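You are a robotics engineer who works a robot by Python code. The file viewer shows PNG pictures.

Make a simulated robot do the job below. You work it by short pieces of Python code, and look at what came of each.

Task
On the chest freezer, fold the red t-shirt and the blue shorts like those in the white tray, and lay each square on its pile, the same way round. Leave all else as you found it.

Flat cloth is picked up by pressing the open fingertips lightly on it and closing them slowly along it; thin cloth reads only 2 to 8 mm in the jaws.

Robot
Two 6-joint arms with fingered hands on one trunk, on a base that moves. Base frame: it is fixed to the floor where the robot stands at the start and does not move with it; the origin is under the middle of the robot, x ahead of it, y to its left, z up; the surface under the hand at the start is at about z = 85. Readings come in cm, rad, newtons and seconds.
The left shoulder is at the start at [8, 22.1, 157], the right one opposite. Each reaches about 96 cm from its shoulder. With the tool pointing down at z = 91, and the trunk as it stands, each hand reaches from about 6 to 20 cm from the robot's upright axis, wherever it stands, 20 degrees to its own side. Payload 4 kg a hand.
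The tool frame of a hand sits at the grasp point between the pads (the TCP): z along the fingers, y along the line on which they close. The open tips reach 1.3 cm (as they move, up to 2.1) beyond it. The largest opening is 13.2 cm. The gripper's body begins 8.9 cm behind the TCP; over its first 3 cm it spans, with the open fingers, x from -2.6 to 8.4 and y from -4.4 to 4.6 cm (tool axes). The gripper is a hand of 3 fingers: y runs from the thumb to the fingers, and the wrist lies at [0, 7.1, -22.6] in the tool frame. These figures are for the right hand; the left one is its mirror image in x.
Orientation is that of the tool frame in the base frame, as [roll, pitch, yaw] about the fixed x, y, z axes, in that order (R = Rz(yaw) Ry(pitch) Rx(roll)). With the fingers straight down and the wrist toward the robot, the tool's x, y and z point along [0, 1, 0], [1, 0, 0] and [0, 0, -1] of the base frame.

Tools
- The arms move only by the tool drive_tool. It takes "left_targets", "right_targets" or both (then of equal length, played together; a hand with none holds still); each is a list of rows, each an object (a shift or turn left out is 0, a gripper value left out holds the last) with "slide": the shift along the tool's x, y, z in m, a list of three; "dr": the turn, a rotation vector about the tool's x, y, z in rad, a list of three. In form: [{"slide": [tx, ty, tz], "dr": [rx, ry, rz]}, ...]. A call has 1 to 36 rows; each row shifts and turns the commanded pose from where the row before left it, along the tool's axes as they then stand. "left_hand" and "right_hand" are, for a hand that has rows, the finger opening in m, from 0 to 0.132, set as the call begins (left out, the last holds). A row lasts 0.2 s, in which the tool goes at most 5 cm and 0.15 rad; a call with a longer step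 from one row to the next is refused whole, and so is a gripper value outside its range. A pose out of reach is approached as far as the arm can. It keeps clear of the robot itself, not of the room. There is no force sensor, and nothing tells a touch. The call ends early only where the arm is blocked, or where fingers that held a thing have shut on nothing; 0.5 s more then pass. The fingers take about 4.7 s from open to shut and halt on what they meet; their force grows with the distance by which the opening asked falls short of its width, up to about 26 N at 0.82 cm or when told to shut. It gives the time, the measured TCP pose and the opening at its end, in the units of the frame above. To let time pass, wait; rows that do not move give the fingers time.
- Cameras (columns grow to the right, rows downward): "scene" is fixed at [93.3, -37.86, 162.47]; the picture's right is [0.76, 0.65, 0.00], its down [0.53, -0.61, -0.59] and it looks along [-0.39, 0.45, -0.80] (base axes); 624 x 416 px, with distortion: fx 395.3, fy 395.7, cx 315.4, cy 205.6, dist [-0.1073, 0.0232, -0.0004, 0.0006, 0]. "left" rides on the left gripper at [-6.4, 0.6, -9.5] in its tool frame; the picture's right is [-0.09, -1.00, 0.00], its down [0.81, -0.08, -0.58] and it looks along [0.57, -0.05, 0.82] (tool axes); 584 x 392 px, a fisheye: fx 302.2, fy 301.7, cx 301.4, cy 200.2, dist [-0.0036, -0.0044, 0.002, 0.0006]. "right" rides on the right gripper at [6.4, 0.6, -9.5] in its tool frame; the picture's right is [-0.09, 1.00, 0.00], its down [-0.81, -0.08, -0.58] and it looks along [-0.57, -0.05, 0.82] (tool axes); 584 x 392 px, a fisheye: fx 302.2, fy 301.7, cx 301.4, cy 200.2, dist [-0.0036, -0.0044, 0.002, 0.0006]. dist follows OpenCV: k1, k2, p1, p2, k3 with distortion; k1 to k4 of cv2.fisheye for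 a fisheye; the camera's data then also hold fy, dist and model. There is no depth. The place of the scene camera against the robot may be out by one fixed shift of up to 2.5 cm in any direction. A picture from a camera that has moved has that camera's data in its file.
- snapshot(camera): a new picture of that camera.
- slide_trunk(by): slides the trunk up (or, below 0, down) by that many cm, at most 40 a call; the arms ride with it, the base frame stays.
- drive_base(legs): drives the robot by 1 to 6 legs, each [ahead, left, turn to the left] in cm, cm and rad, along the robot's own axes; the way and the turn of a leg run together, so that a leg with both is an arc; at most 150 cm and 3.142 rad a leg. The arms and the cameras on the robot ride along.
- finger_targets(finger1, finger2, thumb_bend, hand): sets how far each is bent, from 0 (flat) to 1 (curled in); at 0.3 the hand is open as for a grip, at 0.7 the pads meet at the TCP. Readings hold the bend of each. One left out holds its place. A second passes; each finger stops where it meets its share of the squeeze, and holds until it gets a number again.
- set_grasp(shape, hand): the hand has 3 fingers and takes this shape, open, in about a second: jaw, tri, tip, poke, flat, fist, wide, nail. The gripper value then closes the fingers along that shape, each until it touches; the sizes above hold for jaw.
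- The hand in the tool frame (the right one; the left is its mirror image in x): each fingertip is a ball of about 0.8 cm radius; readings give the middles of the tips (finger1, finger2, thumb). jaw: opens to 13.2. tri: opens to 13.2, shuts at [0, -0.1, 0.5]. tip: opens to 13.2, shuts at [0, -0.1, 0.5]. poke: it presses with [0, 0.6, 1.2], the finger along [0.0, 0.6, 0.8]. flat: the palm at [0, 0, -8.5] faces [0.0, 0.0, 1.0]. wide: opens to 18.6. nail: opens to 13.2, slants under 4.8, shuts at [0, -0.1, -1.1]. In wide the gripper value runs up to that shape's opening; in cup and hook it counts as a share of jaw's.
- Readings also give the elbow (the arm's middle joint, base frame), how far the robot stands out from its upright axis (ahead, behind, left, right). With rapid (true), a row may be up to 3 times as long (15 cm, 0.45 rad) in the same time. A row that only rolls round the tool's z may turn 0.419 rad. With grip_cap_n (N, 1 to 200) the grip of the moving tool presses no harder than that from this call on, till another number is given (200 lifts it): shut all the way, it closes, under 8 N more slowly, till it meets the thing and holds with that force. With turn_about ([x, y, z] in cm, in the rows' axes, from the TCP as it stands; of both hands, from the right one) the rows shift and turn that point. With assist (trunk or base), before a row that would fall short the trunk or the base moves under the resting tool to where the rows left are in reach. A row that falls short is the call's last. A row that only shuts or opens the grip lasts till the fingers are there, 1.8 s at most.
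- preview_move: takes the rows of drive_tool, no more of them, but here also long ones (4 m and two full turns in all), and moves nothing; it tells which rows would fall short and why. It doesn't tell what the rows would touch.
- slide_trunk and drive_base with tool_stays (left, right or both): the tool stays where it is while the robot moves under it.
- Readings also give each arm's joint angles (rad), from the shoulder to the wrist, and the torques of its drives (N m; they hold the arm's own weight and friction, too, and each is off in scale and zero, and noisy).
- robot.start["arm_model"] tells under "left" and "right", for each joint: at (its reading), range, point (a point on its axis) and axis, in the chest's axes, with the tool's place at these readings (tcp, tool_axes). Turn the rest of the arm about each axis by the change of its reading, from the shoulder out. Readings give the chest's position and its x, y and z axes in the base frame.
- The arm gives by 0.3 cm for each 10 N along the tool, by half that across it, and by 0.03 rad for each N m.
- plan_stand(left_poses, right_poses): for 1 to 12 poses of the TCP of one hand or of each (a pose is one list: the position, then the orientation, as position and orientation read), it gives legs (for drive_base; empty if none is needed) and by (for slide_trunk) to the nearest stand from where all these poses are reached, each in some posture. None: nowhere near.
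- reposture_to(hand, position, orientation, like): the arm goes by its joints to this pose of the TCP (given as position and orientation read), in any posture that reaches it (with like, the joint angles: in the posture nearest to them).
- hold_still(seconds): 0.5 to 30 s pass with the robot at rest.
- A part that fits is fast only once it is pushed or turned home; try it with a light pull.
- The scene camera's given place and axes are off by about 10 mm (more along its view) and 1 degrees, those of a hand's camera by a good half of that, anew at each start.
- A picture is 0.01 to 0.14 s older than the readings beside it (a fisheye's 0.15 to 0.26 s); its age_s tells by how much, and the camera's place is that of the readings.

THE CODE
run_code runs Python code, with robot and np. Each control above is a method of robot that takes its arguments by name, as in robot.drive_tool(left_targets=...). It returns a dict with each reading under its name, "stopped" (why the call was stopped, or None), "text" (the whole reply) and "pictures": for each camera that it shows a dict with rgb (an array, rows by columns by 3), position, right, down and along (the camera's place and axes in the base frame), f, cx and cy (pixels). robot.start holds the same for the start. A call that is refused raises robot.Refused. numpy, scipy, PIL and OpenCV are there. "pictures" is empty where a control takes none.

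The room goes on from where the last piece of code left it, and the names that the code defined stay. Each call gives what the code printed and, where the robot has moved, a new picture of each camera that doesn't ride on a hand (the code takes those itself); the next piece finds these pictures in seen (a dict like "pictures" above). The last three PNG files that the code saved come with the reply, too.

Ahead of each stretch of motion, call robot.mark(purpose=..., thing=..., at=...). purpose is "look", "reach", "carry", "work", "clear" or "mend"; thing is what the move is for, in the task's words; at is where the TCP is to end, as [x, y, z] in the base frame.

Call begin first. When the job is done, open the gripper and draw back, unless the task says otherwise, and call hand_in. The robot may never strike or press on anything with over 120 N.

Request:
begin()

```text
The code runs in /workdir/runs/start0.
clock: 0.0
left_position: [44.24, 59.36, 96.33]
left_orientation: [-3.142, 0.002, 1.573]
left_opening: 13.18
left_shape: jaw
left_bend: [0.3, 0.3, 0.3]
left_fingertips: [[-1.26, 7.46, 0.49], [1.15, 7.37, 0.49], [0.02, -7.5, 0.46]]
left_joint angles: [0.714, 0.572, 0.0, 0.862, -0.469, -1.957, -0.773]
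left_joint torques: [0.16, 17.18, -0.69, 8.36, -0.38, -0.42, -0.11]
left_elbow: [25.71, 37.5, 127.5]
right_position: [59.76, -32.47, 96.34]
right_orientation: [-3.14, 0.0, 1.571]
right_opening: 13.18
right_shape: jaw
right_bend: [0.3, 0.3, 0.3]
right_fingertips: [[1.26, 7.41, 0.5], [-1.19, 7.39, 0.48], [-0.06, -7.49, 0.38]]
right_joint angles: [0.176, 0.7, 0.0, 0.635, -0.126, -2.021, -0.192]
right_joint torques: [0.22, 17.49, -1.36, 6.25, -0.08, -0.6, 0.11]
right_elbow: [34.6, -26.8, 130.8]
trunk travel left (down, up): [-82.3, 1.7]
robot x, y, heading: [-0.11, 0.29, 0.003]
stands out: [73.0, 29.0, 65.0, 37.0]
chest position: [0.49, 0.11, 156.99]
chest axes: [[1.0, 0.0, -0.0031], [0.0, 1.0, -0.0007], [0.0031, 0.0007, 1.0]]
at 0 s; pictures: scene
```

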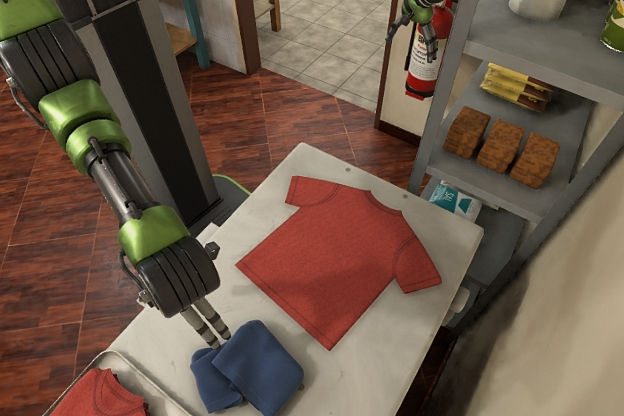

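```python
from PIL import Image
import cv2
print(robot.start.keys())
print(robot.start['text'])
def save(p,name,scale=2):
    im=Image.fromarray(p['rgb']); im=im.resize((int(im.width*scale),int(im.height*scale)),Image.LANCZOS); im.save(name)
S=robot.start['pictures']['scene']
save(S,'scene.png',2.5)
l=robot.snapshot(camera='left'); r=robot.snapshot(camera='right')
print(l['text']); print(r['text'])
L=l['pictures']['left'];R=r['pictures']['right']
print({k:v for k,v in R.items() if k!='rgb'})
print({k:v for k,v in S.items() if k!='rgb'})
save(L,'left.png');save(R,'right.png')
print(robot.start['arm_model'])
```

```text
dict_keys(['stopped', 'text', 'clock', 'left_position', 'left_orientation', 'left_opening', 'left_shape', 'left_bend', 'left_fingertips', 'left_joint angles', 'left_joint torques', 'left_elbow', 'right_position', 'right_orientation', 'right_opening', 'right_shape', 'right_bend', 'right_fingertips', 'right_joint angles', 'right_joint torques', 'right_elbow', 'trunk travel left (down, up)', 'robot x, y, heading', 'stands out', 'chest position', 'chest axes', 'pictures', 'arm_model'])
clock: 0.0
left_position: [44.24, 59.36, 96.33]
left_orientation: [-3.142, 0.002, 1.573]
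left_opening: 13.18
left_shape: jaw
left_bend: [0.3, 0.3, 0.3]
left_fingertips: [[-1.26, 7.46, 0.49], [1.15, 7.37, 0.49], [0.02, -7.5, 0.46]]
left_joint angles: [0.714, 0.572, 0.0, 0.862, -0.469, -1.957, -0.773]
left_joint torques: [0.16, 17.18, -0.69, 8.36, -0.38, -0.42, -0.11]
left_elbow: [25.71, 37.5, 127.5]
right_position: [59.76, -32.47, 96.34]
right_orientation: [-3.14, 0.0, 1.571]
right_opening: 13.18
right_shape: jaw
right_bend: [0.3, 0.3, 0.3]
right_fingertips: [[1.26, 7.41, 0.5], [-1.19, 7.39, 0.48], [-0.06, -7.49, 0.38]]
right_joint angles: [0.176, 0.7, 0.0, 0.635, -0.126, -2.021, -0.192]
right_joint torques: [0.22, 17.49, -1.36, 6.25, -0.08, -0.6, 0.11]
right_elbow: [34.6, -26.8, 130.8]
trunk travel left (down, up): [-82.3, 1.7]
robot x, y, heading: [-0.11, 0.29, 0.003]
stands out: [73.0, 29.0, 65.0, 37.0]
chest position: [0.49, 0.11, 156.99]
chest axes: [[1.0, 0.0, -0.0031], [0.0, 1.0, -0.0007], [0.0031, 0.0007, 1.0]]
taken
taken
{'position': array([ 60.35, -26.11, 105.82]), 'right': array([ 0.9956, -0.0932, -0.0017]), 'down': array([-0.0752, -0.8142,  0.5758]), 'along': array([-0.055 , -0.5731, -0.8176]), 'f': 302.2, 'cx': 301.4, 'cy': 200.2, 'fy': 301.7, 'dist': array([-0.0036, -0.0044,  0.002 ,  0.0006]), 'model': 'fisheye', 'age_s': 0.226}
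{'position': array([ 93.3 , -37.86, 162.47]), 'right': array([0.7566, 0.6539, 0.    ]), 'down': array([ 0.5261, -0.6088, -0.5938]), 'along': array([-0.3883,  0.4493, -0.8046]), 'f': 395.3, 'cx': 315.4, 'cy': 205.6, 'fy': 395.7, 'dist': array([-0.1073,  0.0232, -0.0004,  0.0006,  0.    ]), 'model': 'radial', 'age_s': 0.013}
{'left': {'at': [0.71401, 0.57177, 0.0, 0.86237, -0.46897, -1.95634, -0.77388], 'range': [[-1.8675, 1.8675], [-1.15192, 2.16421], [0.0, 0.0], [0.03491, 2.56563], [-2.86234, 2.86234], [-2.00713, 2.00713], [-3.00197, 3.00197]], 'point': [[7.48, 21.96, 10.41], [7.51, 21.97, 0.05], [12.14, 25.97, -9.39], [25.35, 37.37, -29.36], [33.17, 44.14, -34.59], [50.59, 59.23, -37.69], [46.12, 59.22, -43.08]], 'axis': [[-0.0031, -0.0007, 1.0], [0.6549, -0.7557, 0.0015], [0.0, 0.0, 0.0], [0.6549, -0.7557, 0.0015], [-0.7491, -0.6489, 0.1335], [0.539, -0.7141, -0.4466], [0.6386, 0.0008, 0.7695]], 'slides': [False, False, False, False, False, False, False], 'tcp': [43.64, 59.22, -60.29], 'tool_axes': [[-0.0017, 1.0, 0.0004], [1.0, 0.0017, 0.0055], [0.0055, 0.0004, -1.0]]}, 'right': {'at': [0.1768, 0.69953, 0.0, 0.636, -0.12584, -2.02109, -0.19129], 'range': [[-1.8675, 1.8675], [-1.15192, 2.16421], [0.0, 0.0], [0.03491, 2.56563], [-2.86234, 2.86234], [-2.00713, 2.00713], [-3.00197, 3.00197]], 'point': [[7.48, -22.2, 10.38], [7.51, -22.19, 0.02], [14.67, -23.46, -8.57], [34.22, -26.93, -26.15], [43.84, -28.65, -32.36], [66.12, -32.62, -37.72], [61.65, -32.62, -43.1]], 'axis': [[0.0031, 0.0007, -1.0], [-0.1759, -0.9844, -0.0012], [0.0, 0.0, 0.0], [-0.1759, -0.9844, -0.0012], [0.958, -0.1709, -0.2302], [-0.1461, -0.9819, 0.1208], [-0.639, 0.0004, -0.7692]], 'slides': [False, False, False, False, False, False, False], 'tcp': [59.16, -32.61, -60.31], 'tool_axes': [[-0.0002, 1.0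, 0.0007], [1.0, 0.0001, 0.0049], [0.0049, 0.0007, -1.0]]}}
at 0 s; pictures: scene.png, left.png, right.png
```

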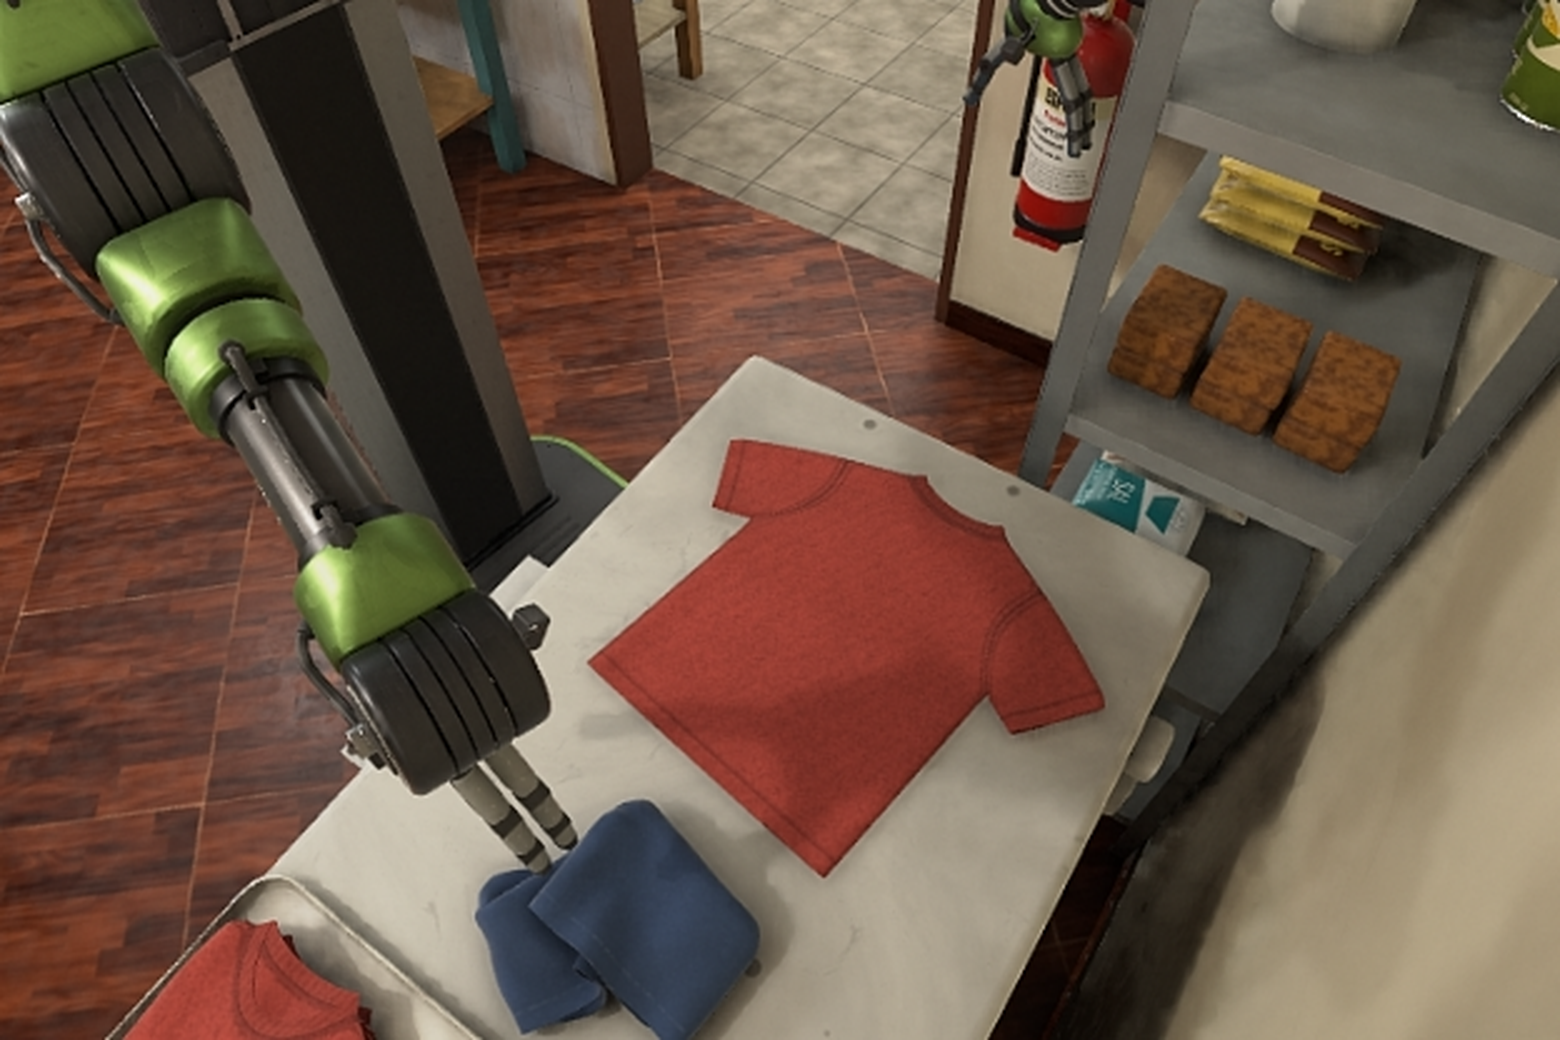

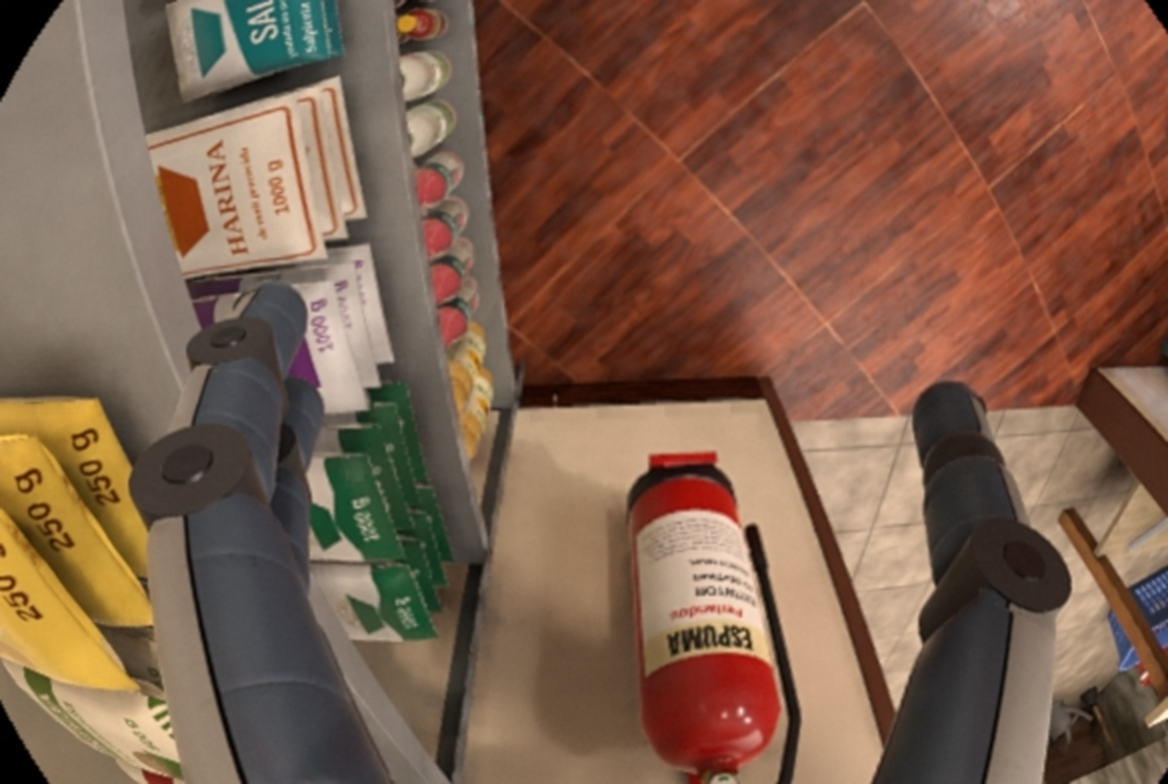

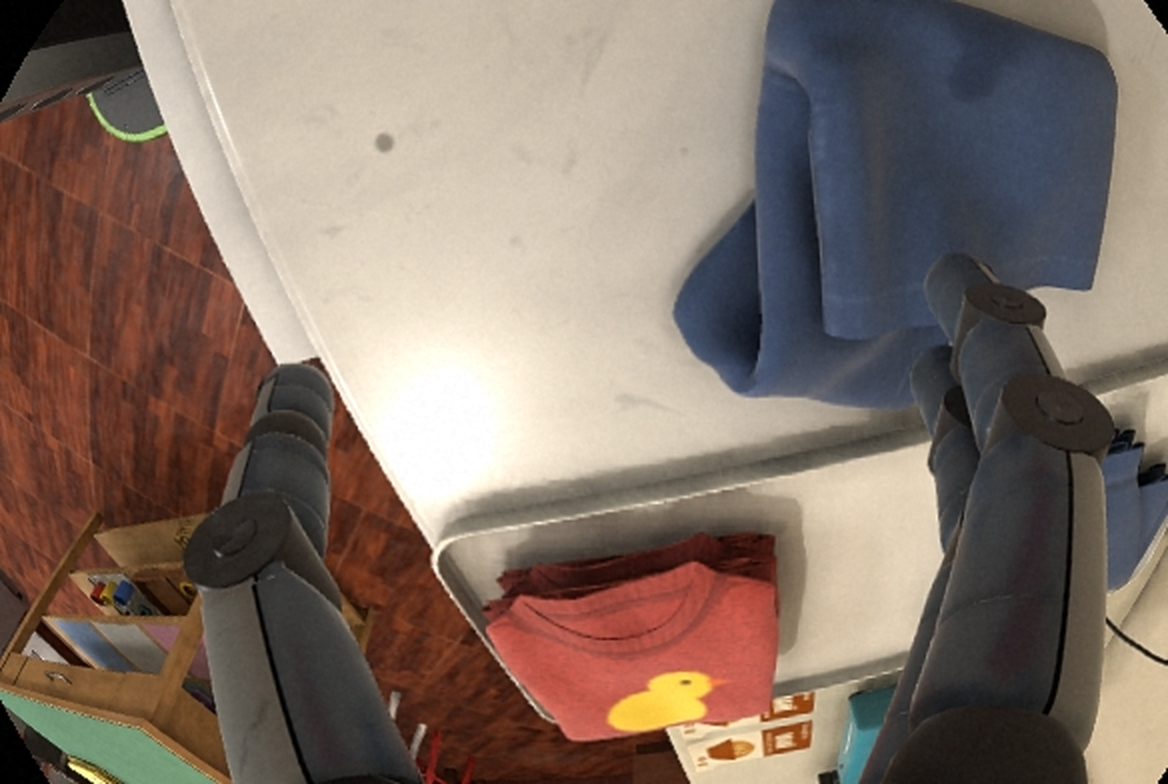

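```python
def project(p,P):
    P=np.asarray(P,float); sh=P.shape[:-1]; P=P.reshape(-1,3)-p['position']
    X=P@p['right'];Y=P@p['down'];Z=P@p['along']
    d=p['dist']
    if p['model']=='fisheye':
        r=np.hypot(X,Y); th=np.arctan2(r,Z)
        td=th*(1+d[0]*th**2+d[1]*th**4+d[2]*th**6+d[3]*th**8)
        s=td/np.maximum(r,1e-9); u=X*s;v=Y*s
        bad=th>1.45
    else:
        x=X/Z;y=Y/Z;r2=x*x+y*y
        k=1+d[0]*r2+d[1]*r2**2+d[4]*r2**3
        u=x*k+2*d[2]*x*y+d[3]*(r2+2*x*x); v=y*k+d[2]*(r2+2*y*y)+2*d[3]*x*y
        bad=(Z<=0)|(r2>2)
    o=np.stack([u*p['f']+p['cx'],v*p['fy']+p['cy']],-1); o[bad]=-1000
    return o.reshape(sh+(2,))
def ray(p,uv):
    uv=np.asarray(uv,float).reshape(-1,1,2)
    K=np.array([[p['f'],0,p['cx']],[0,p['fy'],p['cy']],[0,0,1]])
    if p['model']=='fisheye':
        u=(uv[:,0,0]-p['cx'])/p['f'];v=(uv[:,0,1]-p['cy'])/p['fy'];td=np.hypot(u,v);th=td.copy();d=p['dist']
        for i in range(20): th=td/(1+d[0]*th**2+d[1]*th**4+d[2]*th**6+d[3]*th**8)
        s=np.sin(th)/np.maximum(td,1e-9); c=np.stack([u*s,v*s,np.cos(th)],-1)
    else:
        n=cv2.undistortPointsIter(uv,K,np.array(p['dist']),None,None,(3,50,1e-9))[:,0]
        c=np.c_[n,np.ones(len(n))]; c/=np.linalg.norm(c,axis=1)[:,None]
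    return c@np.array([p['right'],p['down'],p['along']])
def onz(p,uv,z=85):
    d=ray(p,uv); t=(z-p['position'][2])/d[:,2]
    return p['position']+d*t[:,None]
from PIL import ImageDraw
def ortho(p,xr,yr,z=85,res=12,name=None,grid=5,marks=()):
    # picture: up = +x, left = +y
    W=int((yr[1]-yr[0])*res);H=int((xr[1]-xr[0])*res)
    ys=yr[1]-(np.arange(W)+.5)/res; xs=xr[1]-(np.arange(H)+.5)/res
    X,Y=np.meshgrid(xs,ys,indexing='ij')
    uv=project(p,np.stack([X,Y,np.full_like(X,z)],-1)).astype(np.float32)
    img=cv2.remap(p['rgb'],uv[...,0],uv[...,1],cv2.INTER_CUBIC)
    im=Image.fromarray(img)
    if grid:
        d=ImageDraw.Draw(im,'RGBA')
        for x in range(int(np.ceil(xr[0]/grid)*grid),int(xr[1])+1,grid):
            r=(xr[1]-x)*res; d.line([(0,r),(W,r)],fill=(0,255,255,70)); d.text((2,r+1),str(x),fill=(255,255,0))
        for y in range(int(np.ceil(yr[0]/grid)*grid),int(yr[1])+1,grid):
            c=(yr[1]-y)*res; d.line([(c,0),(c,H)],fill=(0,255,255,70)); d.text((c+2,2),str(y),fill=(255,255,0))
        for m in marks:
            c=(yr[1]-m[1])*res;r=(xr[1]-m[0])*res; d.ellipse([c-3,r-3,c+3,r+3],fill=(0,255,0,255))
    if name: im.save(name)
    return im
ortho(S,(25,105),(-65,45),85,12,'o1.png')
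ortho(R,(25,105),(-95,-15),85,12,'o2.png')
print(onz(S,np.array([[755,355],[1210,572],[270,875],[990,1038],[870,424],[1014,491],[754,968]])/2.5))
```

```text
[[ 38.78744398  19.53297211  85.        ]
 [ 90.73349935  26.42620436  85.        ]
 [ 48.01769085 -48.56083704  85.        ]
 [ 97.41341543 -20.51082172  85.        ]
 [ 54.71996022  19.81777958  85.        ]
 [ 71.05623651  22.24666859  85.        ]
 [ 81.27227737 -27.86670806  85.        ]]
at 0 s; pictures: o1.png, o2.png
```

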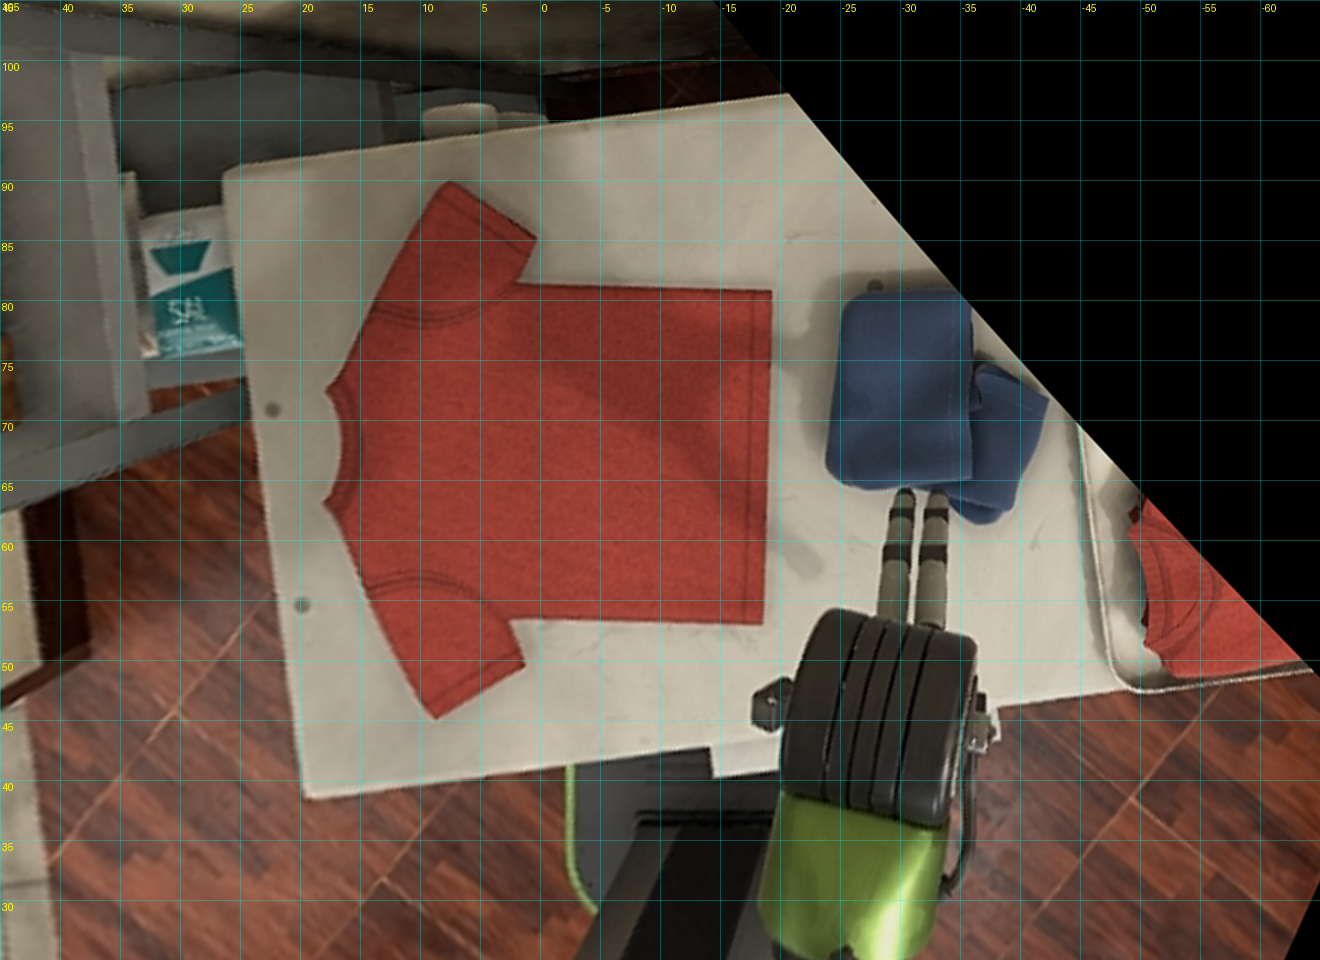

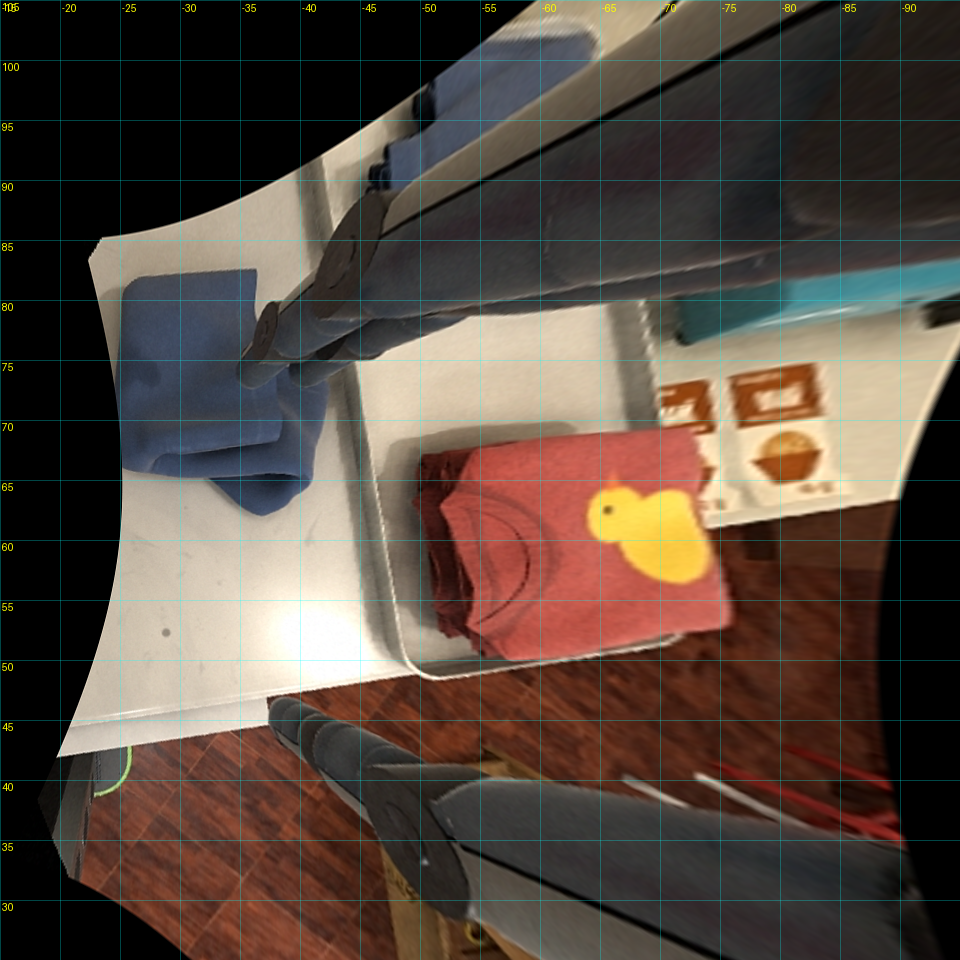

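```python
def crop(p,box,name,scale=5):
    im=Image.fromarray(p['rgb']).crop(box); im=im.resize((im.width*scale,im.height*scale),Image.BICUBIC); im.save(name)
crop(R,(200,230,420,392),'c1.png',6)
crop(S,(30,300,330,416),'c2.png',5)
crop(R,(320,0,584,320),'c3.png',4)
```

```text
at 0 s; pictures: c1.png, c2.png, c3.png
```

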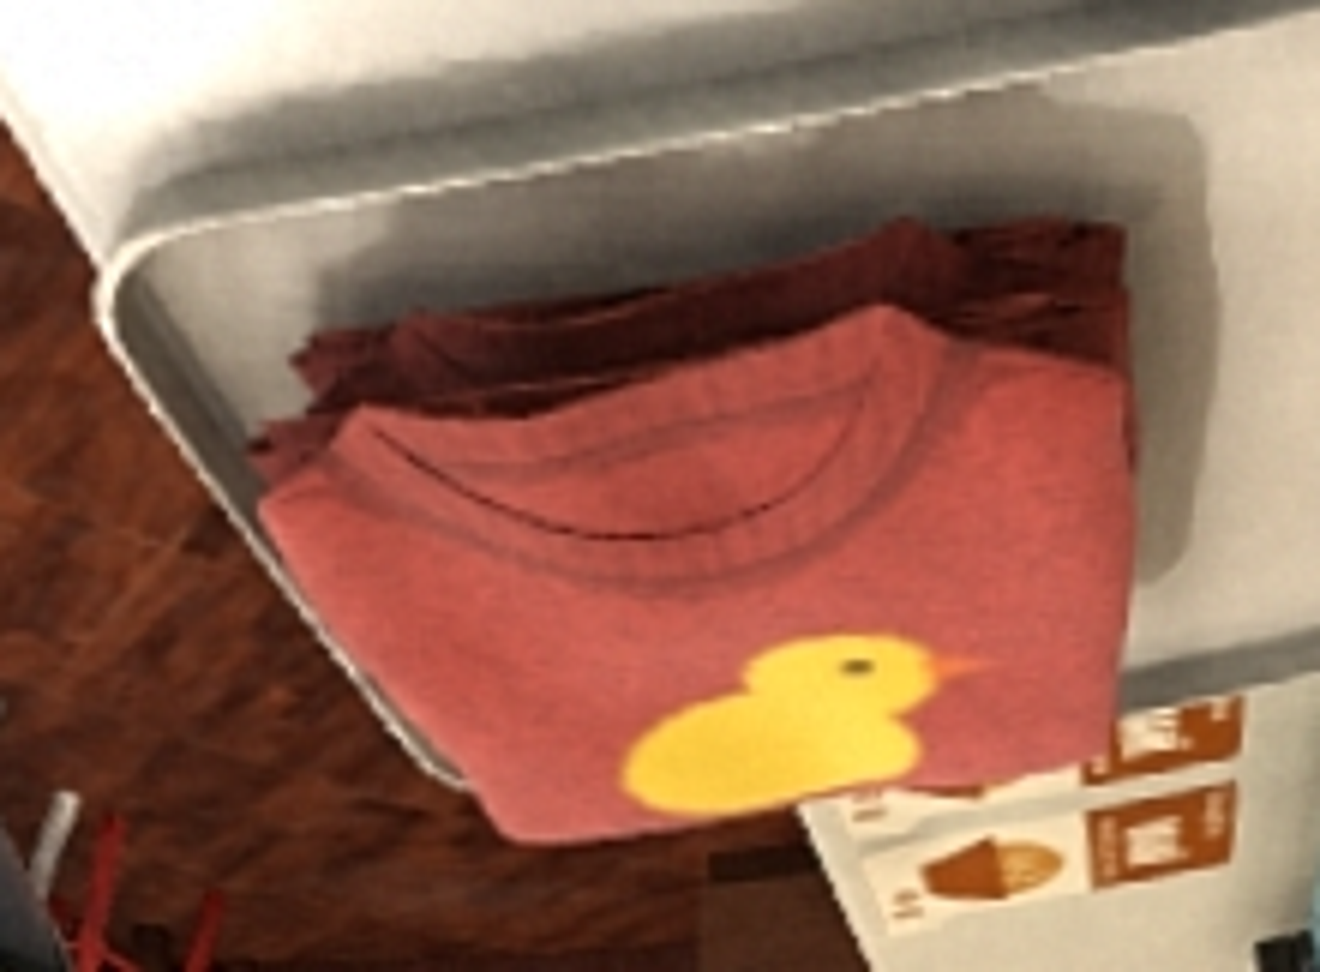

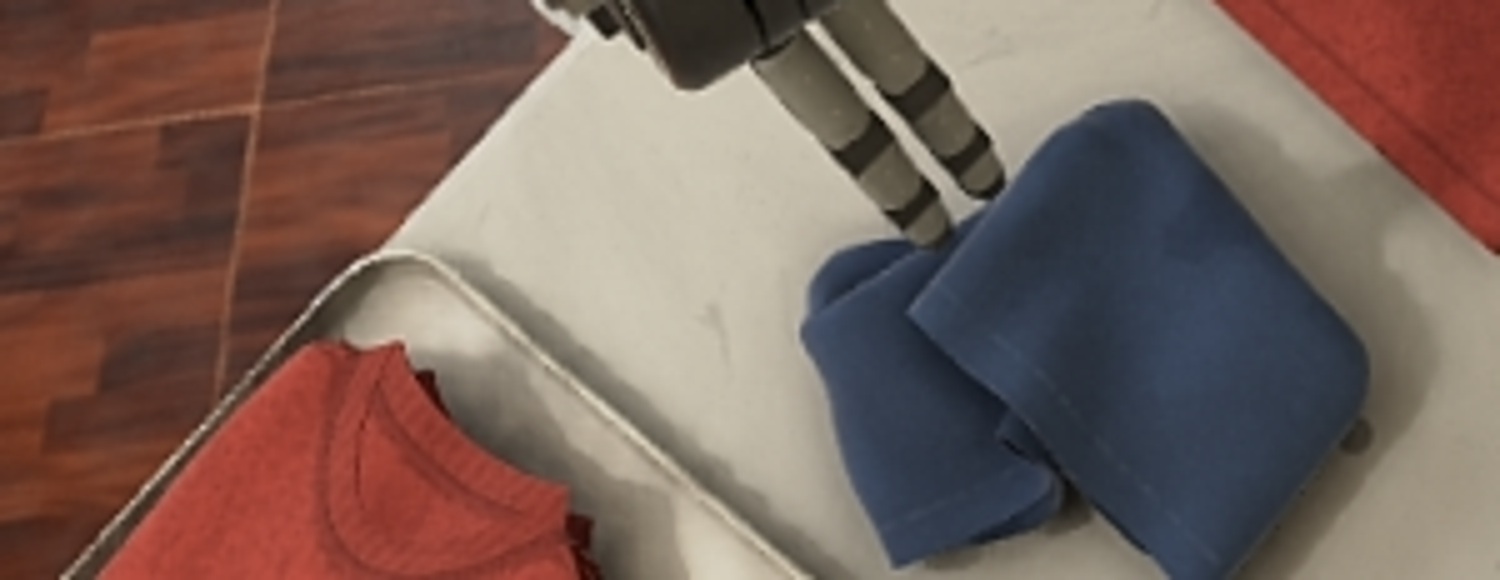

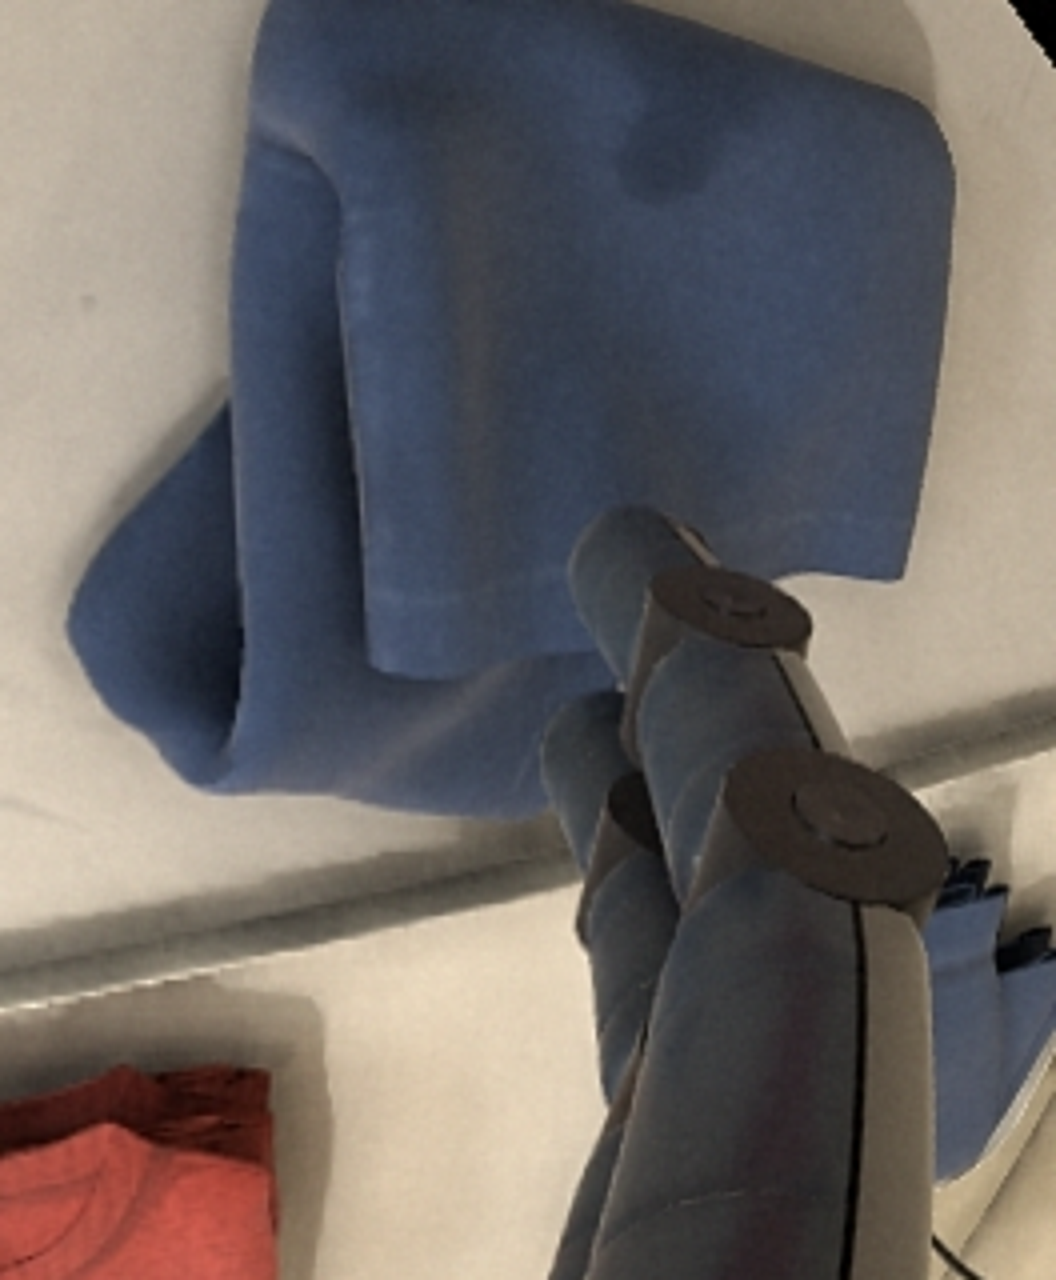

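```python
from scipy.spatial.transform import Rotation as Rot
from scipy.optimize import least_squares
AM=robot.start['arm_model']
def rotm(a,t):
    a=np.asarray(a,float); n=np.linalg.norm(a)
    if n==0: return np.eye(3)
    a=a/n;K=np.array([[0,-a[2],a[1]],[a[2],0,-a[0]],[-a[1],a[0],0]])
    return np.eye(3)+np.sin(t)*K+(1-np.cos(t))*K@K
def fk(h,q,full=False):
    m=AM[h]; Rr=np.eye(3);t=np.zeros(3);pts=[];axs=[]
    for i in range(7):
        p=np.array(m['point'][i]);pts.append(Rr@p+t);axs.append(Rr@np.array(m['axis'][i]))
        Ri=rotm(m['axis'][i],q[i]-m['at'][i]); t=t+Rr@(p-Ri@p);Rr=Rr@Ri
    P=Rr@np.array(m['tcp'])+t;T=Rr@np.array(m['tool_axes']).T
    return (P,T,np.array(pts),np.array(axs)) if full else (P,T)
IDX=[0,1,3,4,5,6]
def ik(h,P,T,q0,chest,it=60):
    cp,cR=chest; Pc=cR.T@(np.asarray(P,float)-cp);Tc=cR.T@T
    rg=np.array(AM[h]['range']);q=np.array(q0,float)
    for k in range(it):
        p,t,pts,axs=fk(h,q,True)
        e=np.r_[(Pc-p)/30,Rot.from_matrix(Tc@t.T).as_rotvec()]
        if np.linalg.norm(e)<3e-4: break
        J=np.array([np.r_[np.cross(axs[i],p-pts[i])/30,axs[i]] for i in IDX]).T
        dq=J.T@np.linalg.solve(J@J.T+1e-3*np.eye(6),e); s=np.abs(dq).max()
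        if s>.4:dq*=.4/s
        q[IDX]+=dq;q=np.clip(q,rg[:,0],rg[:,1])
    return q,np.linalg.norm(e)
def chest_at(x,y,hd,z):
    Rz=rotm([0,0,1],hd); return (np.array([x,y,z])+Rz@np.array([.6,-.18,0]),Rz@np.array(robot.start['chest axes']).T@rotm([0,0,1],0))
def ori(az,tilt=0,roll=0):
    # az: heading of tool y (thumb->fingers), deg; tilt: fingers' direction leans toward +tool y by this angle
    a=np.radians(az); y=np.array([np.cos(a),np.sin(a),0]);z=np.array([0,0,-1.]);x=np.cross(y,z)
    T=np.c_[x,y,z]
    return T@rotm([1,0,0],-np.radians(tilt))@rotm([0,1,0],np.radians(roll))
def allik(h,P,T,chest):
    out=[]
    for q5 in (-2,0,2):
        for q6 in (-1.3,1.3):
            for q7 in (-2.3,0,2.3):
                q,e=ik(h,P,T,[0,.6,0,.9,q5,q6,q7],chest,40)
                if e<2e-3 and not any(np.abs(q-o).max()<.1 for o in out): out.append(q)
    return out
np.set_printoptions(precision=2,suppress=True,linewidth=160)
print(ori(0,20))
for h in ('left','right'):
    p,t,pts,axs=fk(h,AM[h]['at'],True); print(np.linalg.norm(pts[3]-pts[1]),np.linalg.norm(pts[5]-pts[3]), t.T@(pts[5]-p), t.T@(pts[6]-p), t.T@axs[6])
ch=chest_at(0,0,0,157)
print(allik('right',[59.76,-32.47,96.34],ori(0),ch))
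ortho(S,(-40,60),(-50,50),25,9,'o1.png',grid=10)
ortho(S,(30,130),(-10,110),105,8,'o2.png',grid=10)
```

```text
[[ 0.    0.94  0.34]
 [ 1.    0.    0.  ]
 [ 0.    0.34 -0.94]]
37.68784552080419 34.413748706004114 [  0.01   7.07 -22.56] [  0.     2.57 -17.2 ] [ 0.    0.64 -0.77]
37.692978125905626 34.407135887777706 [  0.     7.07 -22.56] [  0.     2.57 -17.2 ] [-0.   -0.64  0.77]
[array([ 0.17,  0.71,  0.  ,  0.6 , -0.12, -2.01, -0.18])]
at 0 s; pictures: o1.png, o2.png
```

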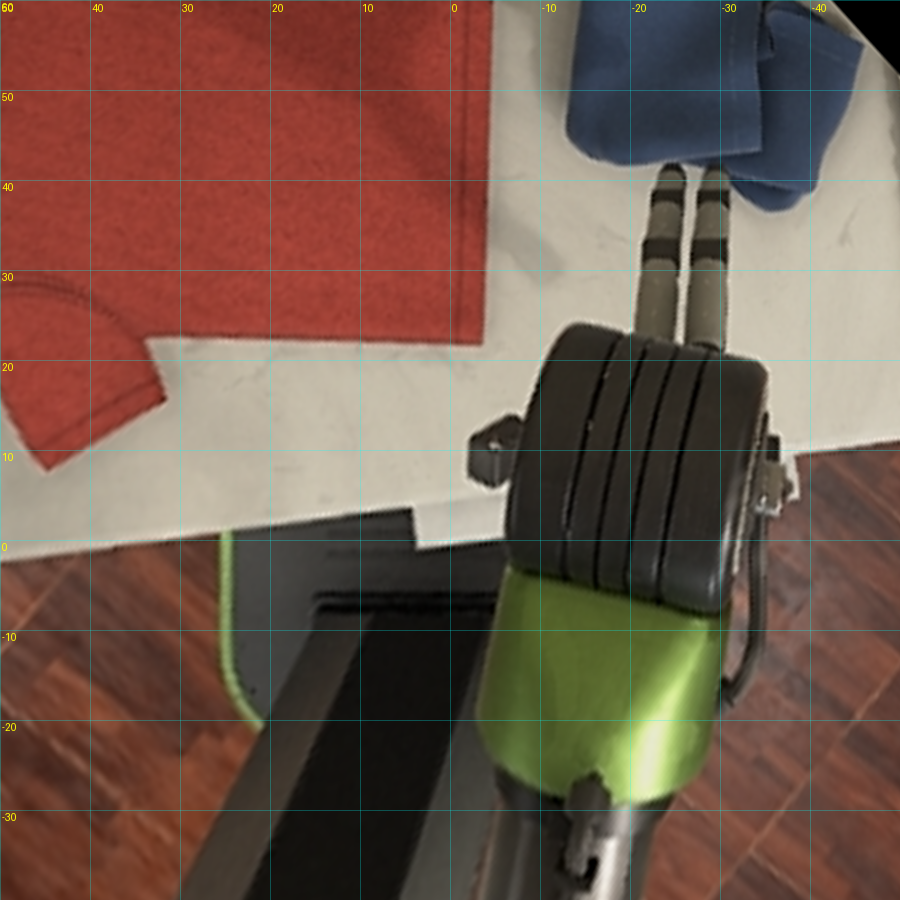

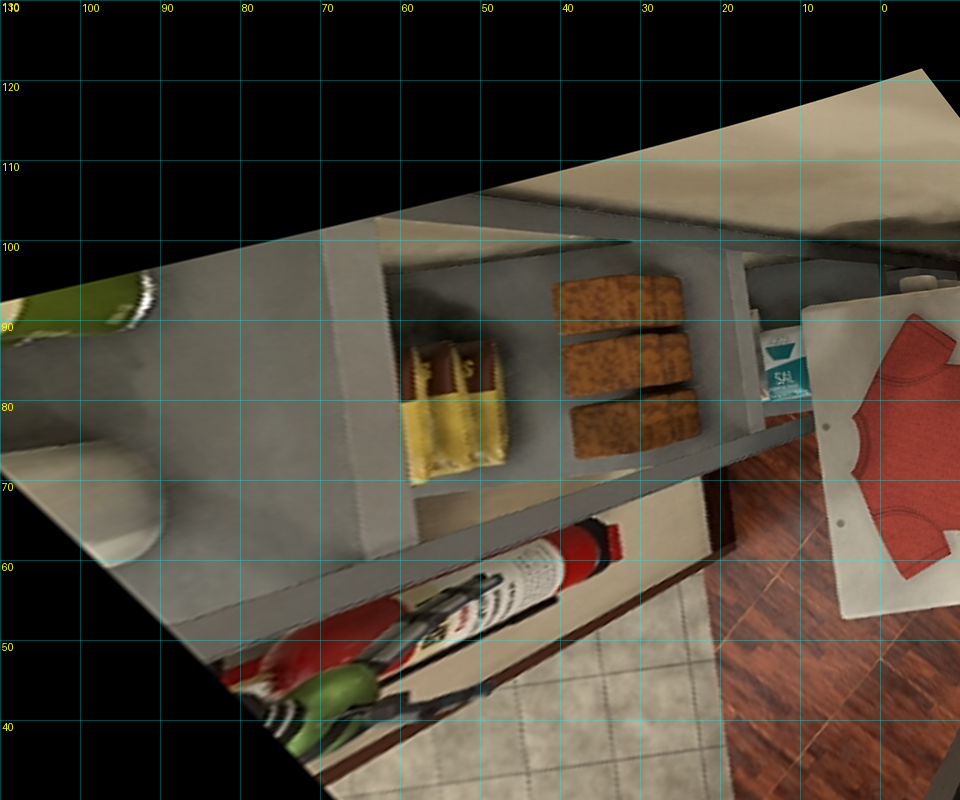

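```python
ortho(L,(-20,120),(0,160),0,6,'o1.png',grid=10)
ortho(S,(-60,120),(0,180),0,5,'o2.png',grid=10)
for bx,zc in ((0,157),(0,142),(0,130),(8,145),(8,135)):
    ch=chest_at(bx,0,0,zc)
    print('base',bx,'z',zc)
    for h,y in (('left',8),('right',-17)):
        for az in (0,180):
            for lean in (-30,0,30):
                s=''
                for x in range(45,95,5):
                    T=ori(az,lean if az==0 else -lean)
                    ok=False
                    for q0 in ([0,.6,0,.9,0,-1.3,0],[0,.6,0,.9,0,-1,2.8],[0,.6,0,.9,0,-1,-2.8]):
                        q,e=ik(h,[x,y,86],T,q0,ch,30)
                        if e<2e-3: ok=True;break
                    s+= (' %d'%x if ok else ' ..')
                print(h,az,lean,s)
```

```text
base 0 z 157
left 0 -30  .. .. .. .. .. .. .. .. .. ..
left 0 0  45 50 .. .. .. .. .. .. .. ..
left 0 30  45 50 55 60 65 .. .. .. .. ..
left 180 -30  45 50 55 .. .. .. .. .. .. ..
left 180 0  45 50 55 60 65 .. .. .. .. ..
left 180 30  45 50 55 60 65 70 .. .. .. ..
right 0 -30  .. .. .. .. .. .. .. .. .. ..
right 0 0  45 50 .. .. .. .. .. .. .. ..
right 0 30  45 50 55 60 65 .. .. .. .. ..
right 180 -30  .. .. .. .. .. .. .. .. .. ..
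right 180 0  45 50 55 60 65 .. .. .. .. ..
right 180 30  45 50 55 60 65 70 .. .. .. ..
base 0 z 142
left 0 -30  .. .. .. .. .. .. .. .. .. ..
left 0 0  .. .. .. .. .. .. .. .. .. ..
left 0 30  45 50 55 60 65 70 75 .. .. ..
left 180 -30  45 50 55 60 65 .. .. .. .. ..
left 180 0  45 50 55 60 65 70 75 .. .. ..
left 180 30  45 50 55 60 65 70 75 80 .. ..
right 0 -30  .. .. .. .. .. .. .. .. .. ..
right 0 0  .. .. .. .. .. .. .. .. .. ..
right 0 30  45 50 55 60 65 70 75 .. .. ..
right 180 -30  .. .. .. .. .. .. .. .. .. ..
right 180 0  45 50 55 .. .. .. .. .. .. ..
right 180 30  45 50 55 60 65 70 75 80 85 ..
base 0 z 130
left 0 -30  .. .. .. .. .. .. .. .. .. ..
left 0 0  .. .. .. .. .. .. .. .. .. ..
left 0 30  .. .. .. .. .. .. 75 80 .. ..
left 180 -30  45 50 55 60 65 70 .. .. .. ..
left 180 0  45 50 55 60 65 70 75 80 .. ..
left 180 30  45 50 55 60 65 70 75 80 85 90
right 0 -30  .. .. .. .. .. .. .. .. .. ..
right 0 0  .. .. .. .. .. .. .. .. .. ..
right 0 30  .. .. .. .. .. .. 75 80 .. ..
right 180 -30  .. .. .. .. .. .. .. .. .. ..
right 180 0  45 .. .. .. .. .. .. .. .. ..
right 180 30  45 50 55 60 65 70 75 80 85 90
base 8 z 145
left 0 -30  .. .. .. .. .. .. .. .. .. ..
left 0 0  .. .. .. .. .. .. .. .. .. ..
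left 0 30  45 50 55 60 65 70 75 80 .. ..
left 180 -30  45 50 55 60 65 70 .. .. .. ..
left 180 0  45 50 55 60 65 70 75 80 .. ..
left 180 30  45 50 55 60 65 70 75 80 85 ..
right 0 -30  .. .. .. .. .. .. .. .. .. ..
right 0 0  .. .. .. .. .. 70 .. .. .. ..
right 0 30  45 50 55 60 65 70 75 80 .. ..
right 180 -30  45 .. .. .. .. .. .. .. .. ..
right 180 0  45 50 55 60 65 70 .. .. 85 ..
right 180 30  45 50 55 60 65 70 75 80 85 90
base 8 z 135
left 0 -30  .. .. .. .. .. .. .. .. .. ..
left 0 0  .. .. .. .. .. .. .. .. .. ..
left 0 30  .. .. .. .. .. .. 75 80 85 ..
left 180 -30  45 50 55 60 65 70 75 .. .. ..
left 180 0  45 50 55 60 65 70 75 80 85 ..
left 180 30  45 50 55 60 65 70 75 80 85 90
right 0 -30  .. .. .. .. .. .. .. .. .. ..
right 0 0  .. .. .. .. .. .. .. .. .. ..
right 0 30  .. .. .. .. .. .. .. 80 85 ..
right 180 -30  45 .. .. .. .. .. .. .. .. ..
right 180 0  45 50 55 .. .. .. .. .. .. ..
right 180 30  45 50 55 60 65 70 75 80 85 90
at 0 s; pictures: o1.png, o2.png
```

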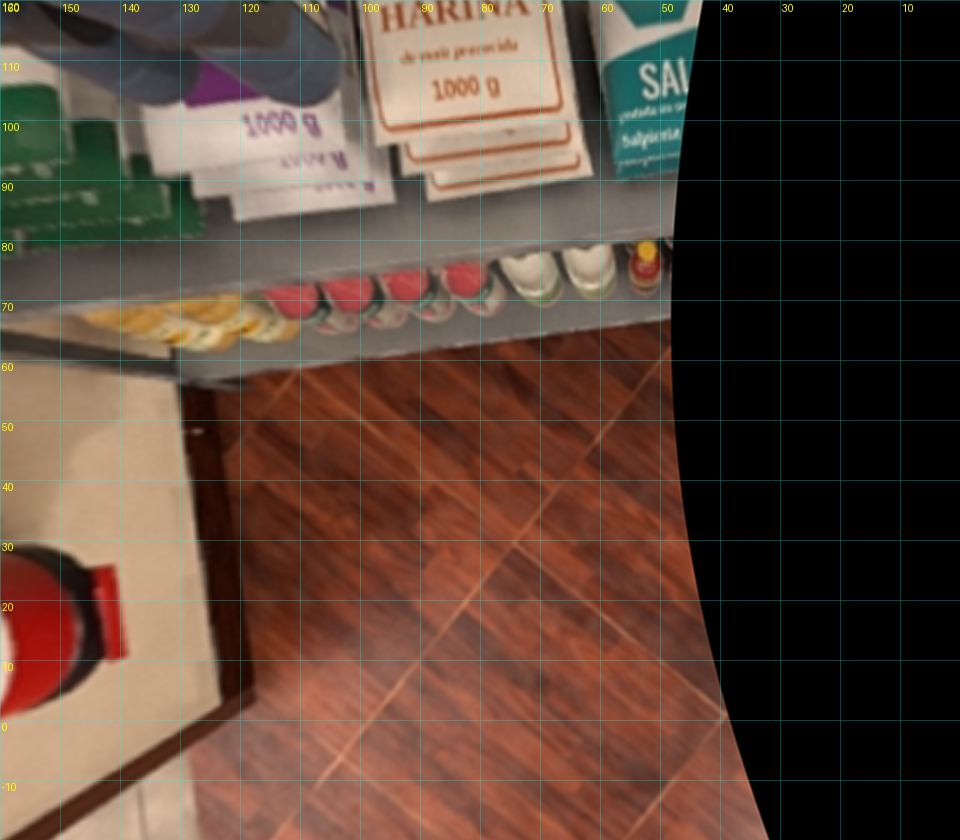

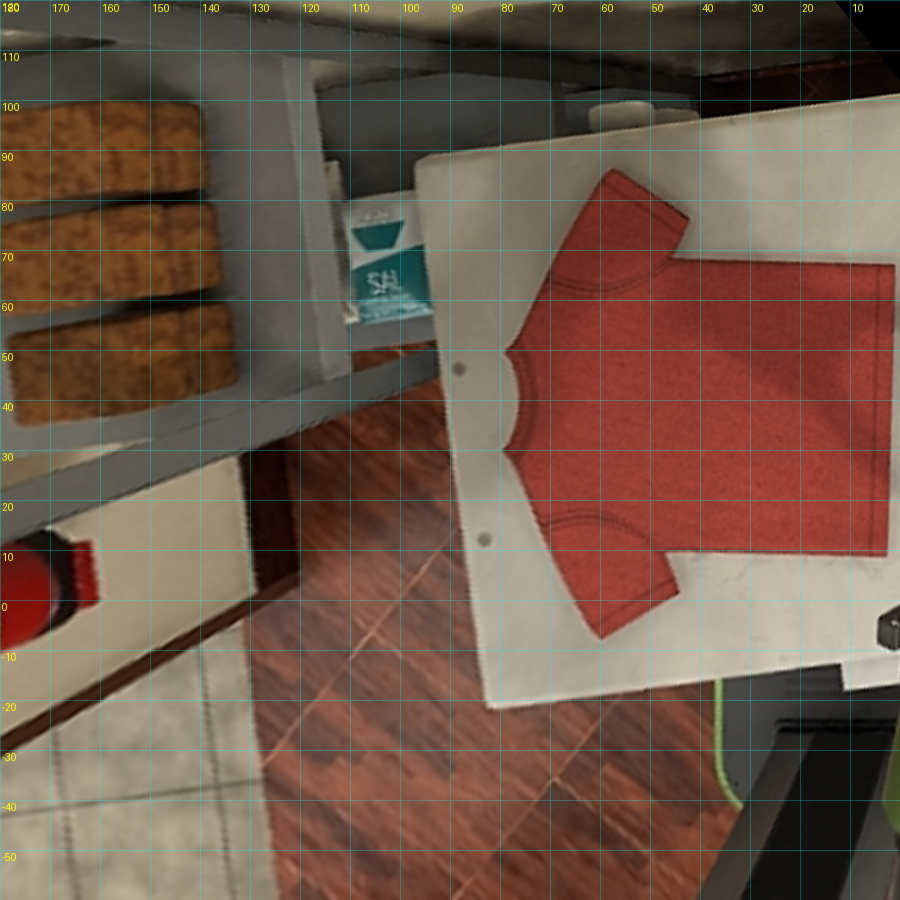

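```python
for z in (15,20,25,30):
    print(z,onz(R,np.array([[90,95],[100,122],[135,140],[166,130]])/2,z)[:,:2].ravel(), onz(S,np.array([[535,438],[570,442],[628,485]])/2.5,z)[:,:2].ravel())
def tri(obs):
    A=np.zeros((3,3));b=np.zeros(3)
    for p,uv in obs:
        d=ray(p,uv)[0];M=np.eye(3)-np.outer(d,d);A+=M;b+=M@p['position']
    X=np.linalg.solve(A,b)
    return X,[float(np.round(np.linalg.norm(project(p,X)-uv),1)) for p,uv in obs]
def tips(st,h):
    T=Rot.from_euler('xyz',st[h+'_orientation']).as_matrix()
    return np.array(st[h+'_position'])+np.array(st[h+'_fingertips'])@T.T
print(project(S,tips(robot.start,'right')),project(S,tips(robot.start,'left')))
print(np.array([[30+980/5,300+175/5],[30+925/5,300+222/5]]), np.array([[972,97],[1076,148]])/2.5)
print(project(R,tips(robot.start,'right'))*2,project(L,tips(robot.start,'left'))*2)
cR=lambda u,v:np.array([200+u/6-.5,230+v/6-.5]); cS=lambda u,v:np.array([30+u/5-.5,300+v/5-.5])
print('collar near',tri([(R,cR(360,407)),(S,cS(402,343))]))
print('collar far',tri([(R,cR(888,305)),(S,cS(569,487))]))
print('shoulder near',tri([(R,cR(260,503)),(S,cS(316,341))]))
print('shorts hem corner',tri([(R,(320+372/4-.5,668/4-.5)),(S,cS(908,315))]))
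for z in (88,88.5,89,89.5):
    print(z,onz(R,[cR(260,503),cR(360,407),cR(888,305),cR(1122,378),cR(1112,762),cR(510,840)],z)[:,:2].ravel())
print(onz(S,np.array([[923,475],[1002,527],[589,662],[826,877],[748,518],[987,695],[731,440],[712,507],[1104,706],[1010,734]])/2.5-.3))
```

```text
15 [-33.33 -12.52 -32.39 -18.48 -24.33 -24.78 -16.12 -25.33] [-28.13  25.77 -22.01  29.64  -5.44  29.71]
20 [-28.17 -13.26 -27.28 -18.9  -19.67 -24.85 -11.91 -25.38] [-24.02  23.61 -18.1   27.35  -2.09  27.42]
25 [-23.01 -14.01 -22.17 -19.32 -15.01 -24.93  -7.7  -25.42] [-19.9   21.45 -14.19  25.06   1.26  25.13]
30 [-17.86 -14.76 -17.07 -19.74 -10.35 -25.    -3.49 -25.46] [-15.78  19.3  -10.28  22.78   4.6   22.84]
[[225.68 332.44]
 [214.94 342.82]
 [166.82 284.69]] [[422.75  65.65]
 [426.66  62.07]
 [382.95  44.95]]
[[226.  335. ]
 [215.  344.4]] [[388.8  38.8]
 [430.4  59.2]]
[[959.52 296.96]
 [937.2  395.63]
 [272.15 407.76]] [[243.54 298.51]
 [268.78 394.75]
 [930.25 403.24]]
collar near (array([ 53.67, -49.66,  88.43]), [4.2, 2.3])
collar far (array([ 62.24, -48.3 ,  88.05]), [4.2, 2.2])
shoulder near (array([ 51.46, -51.86,  88.86]), [4.3, 2.4])
shorts hem corner (array([ 66.74, -36.02,  88.93]), [2.1, 0.8])
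88 [ 51.54 -52.78  53.94 -49.91  62.54 -48.01  66.52 -50.56  68.27 -66.31  53.88 -68.48]
88.5 [ 51.78 -52.03  54.12 -49.24  62.48 -47.4   66.35 -49.88  68.04 -65.18  54.06 -67.3 ]
89 [ 52.03 -51.28  54.3  -48.57  62.42 -46.79  66.18 -49.19  67.82 -64.05  54.24 -66.11]
89.5 [ 52.28 -50.53  54.48 -47.91  62.36 -46.17  66.   -48.5   67.6  -62.93  54.43 -64.92]
[[ 62.85  17.95  85.  ]
 [ 72.49  17.77  85.  ]
 [ 53.09 -18.4   85.  ]
 [ 80.89 -19.15  85.  ]
 [ 53.14   2.48  85.  ]
 [ 81.5    1.93  85.  ]
 [ 45.09   8.72  85.  ]
 [ 49.56   1.16  85.  ]
 [ 89.89   7.65  85.  ]
 [ 85.06   0.19  85.  ]]
at 0 s; pictures: none, as the robot has not moved
```

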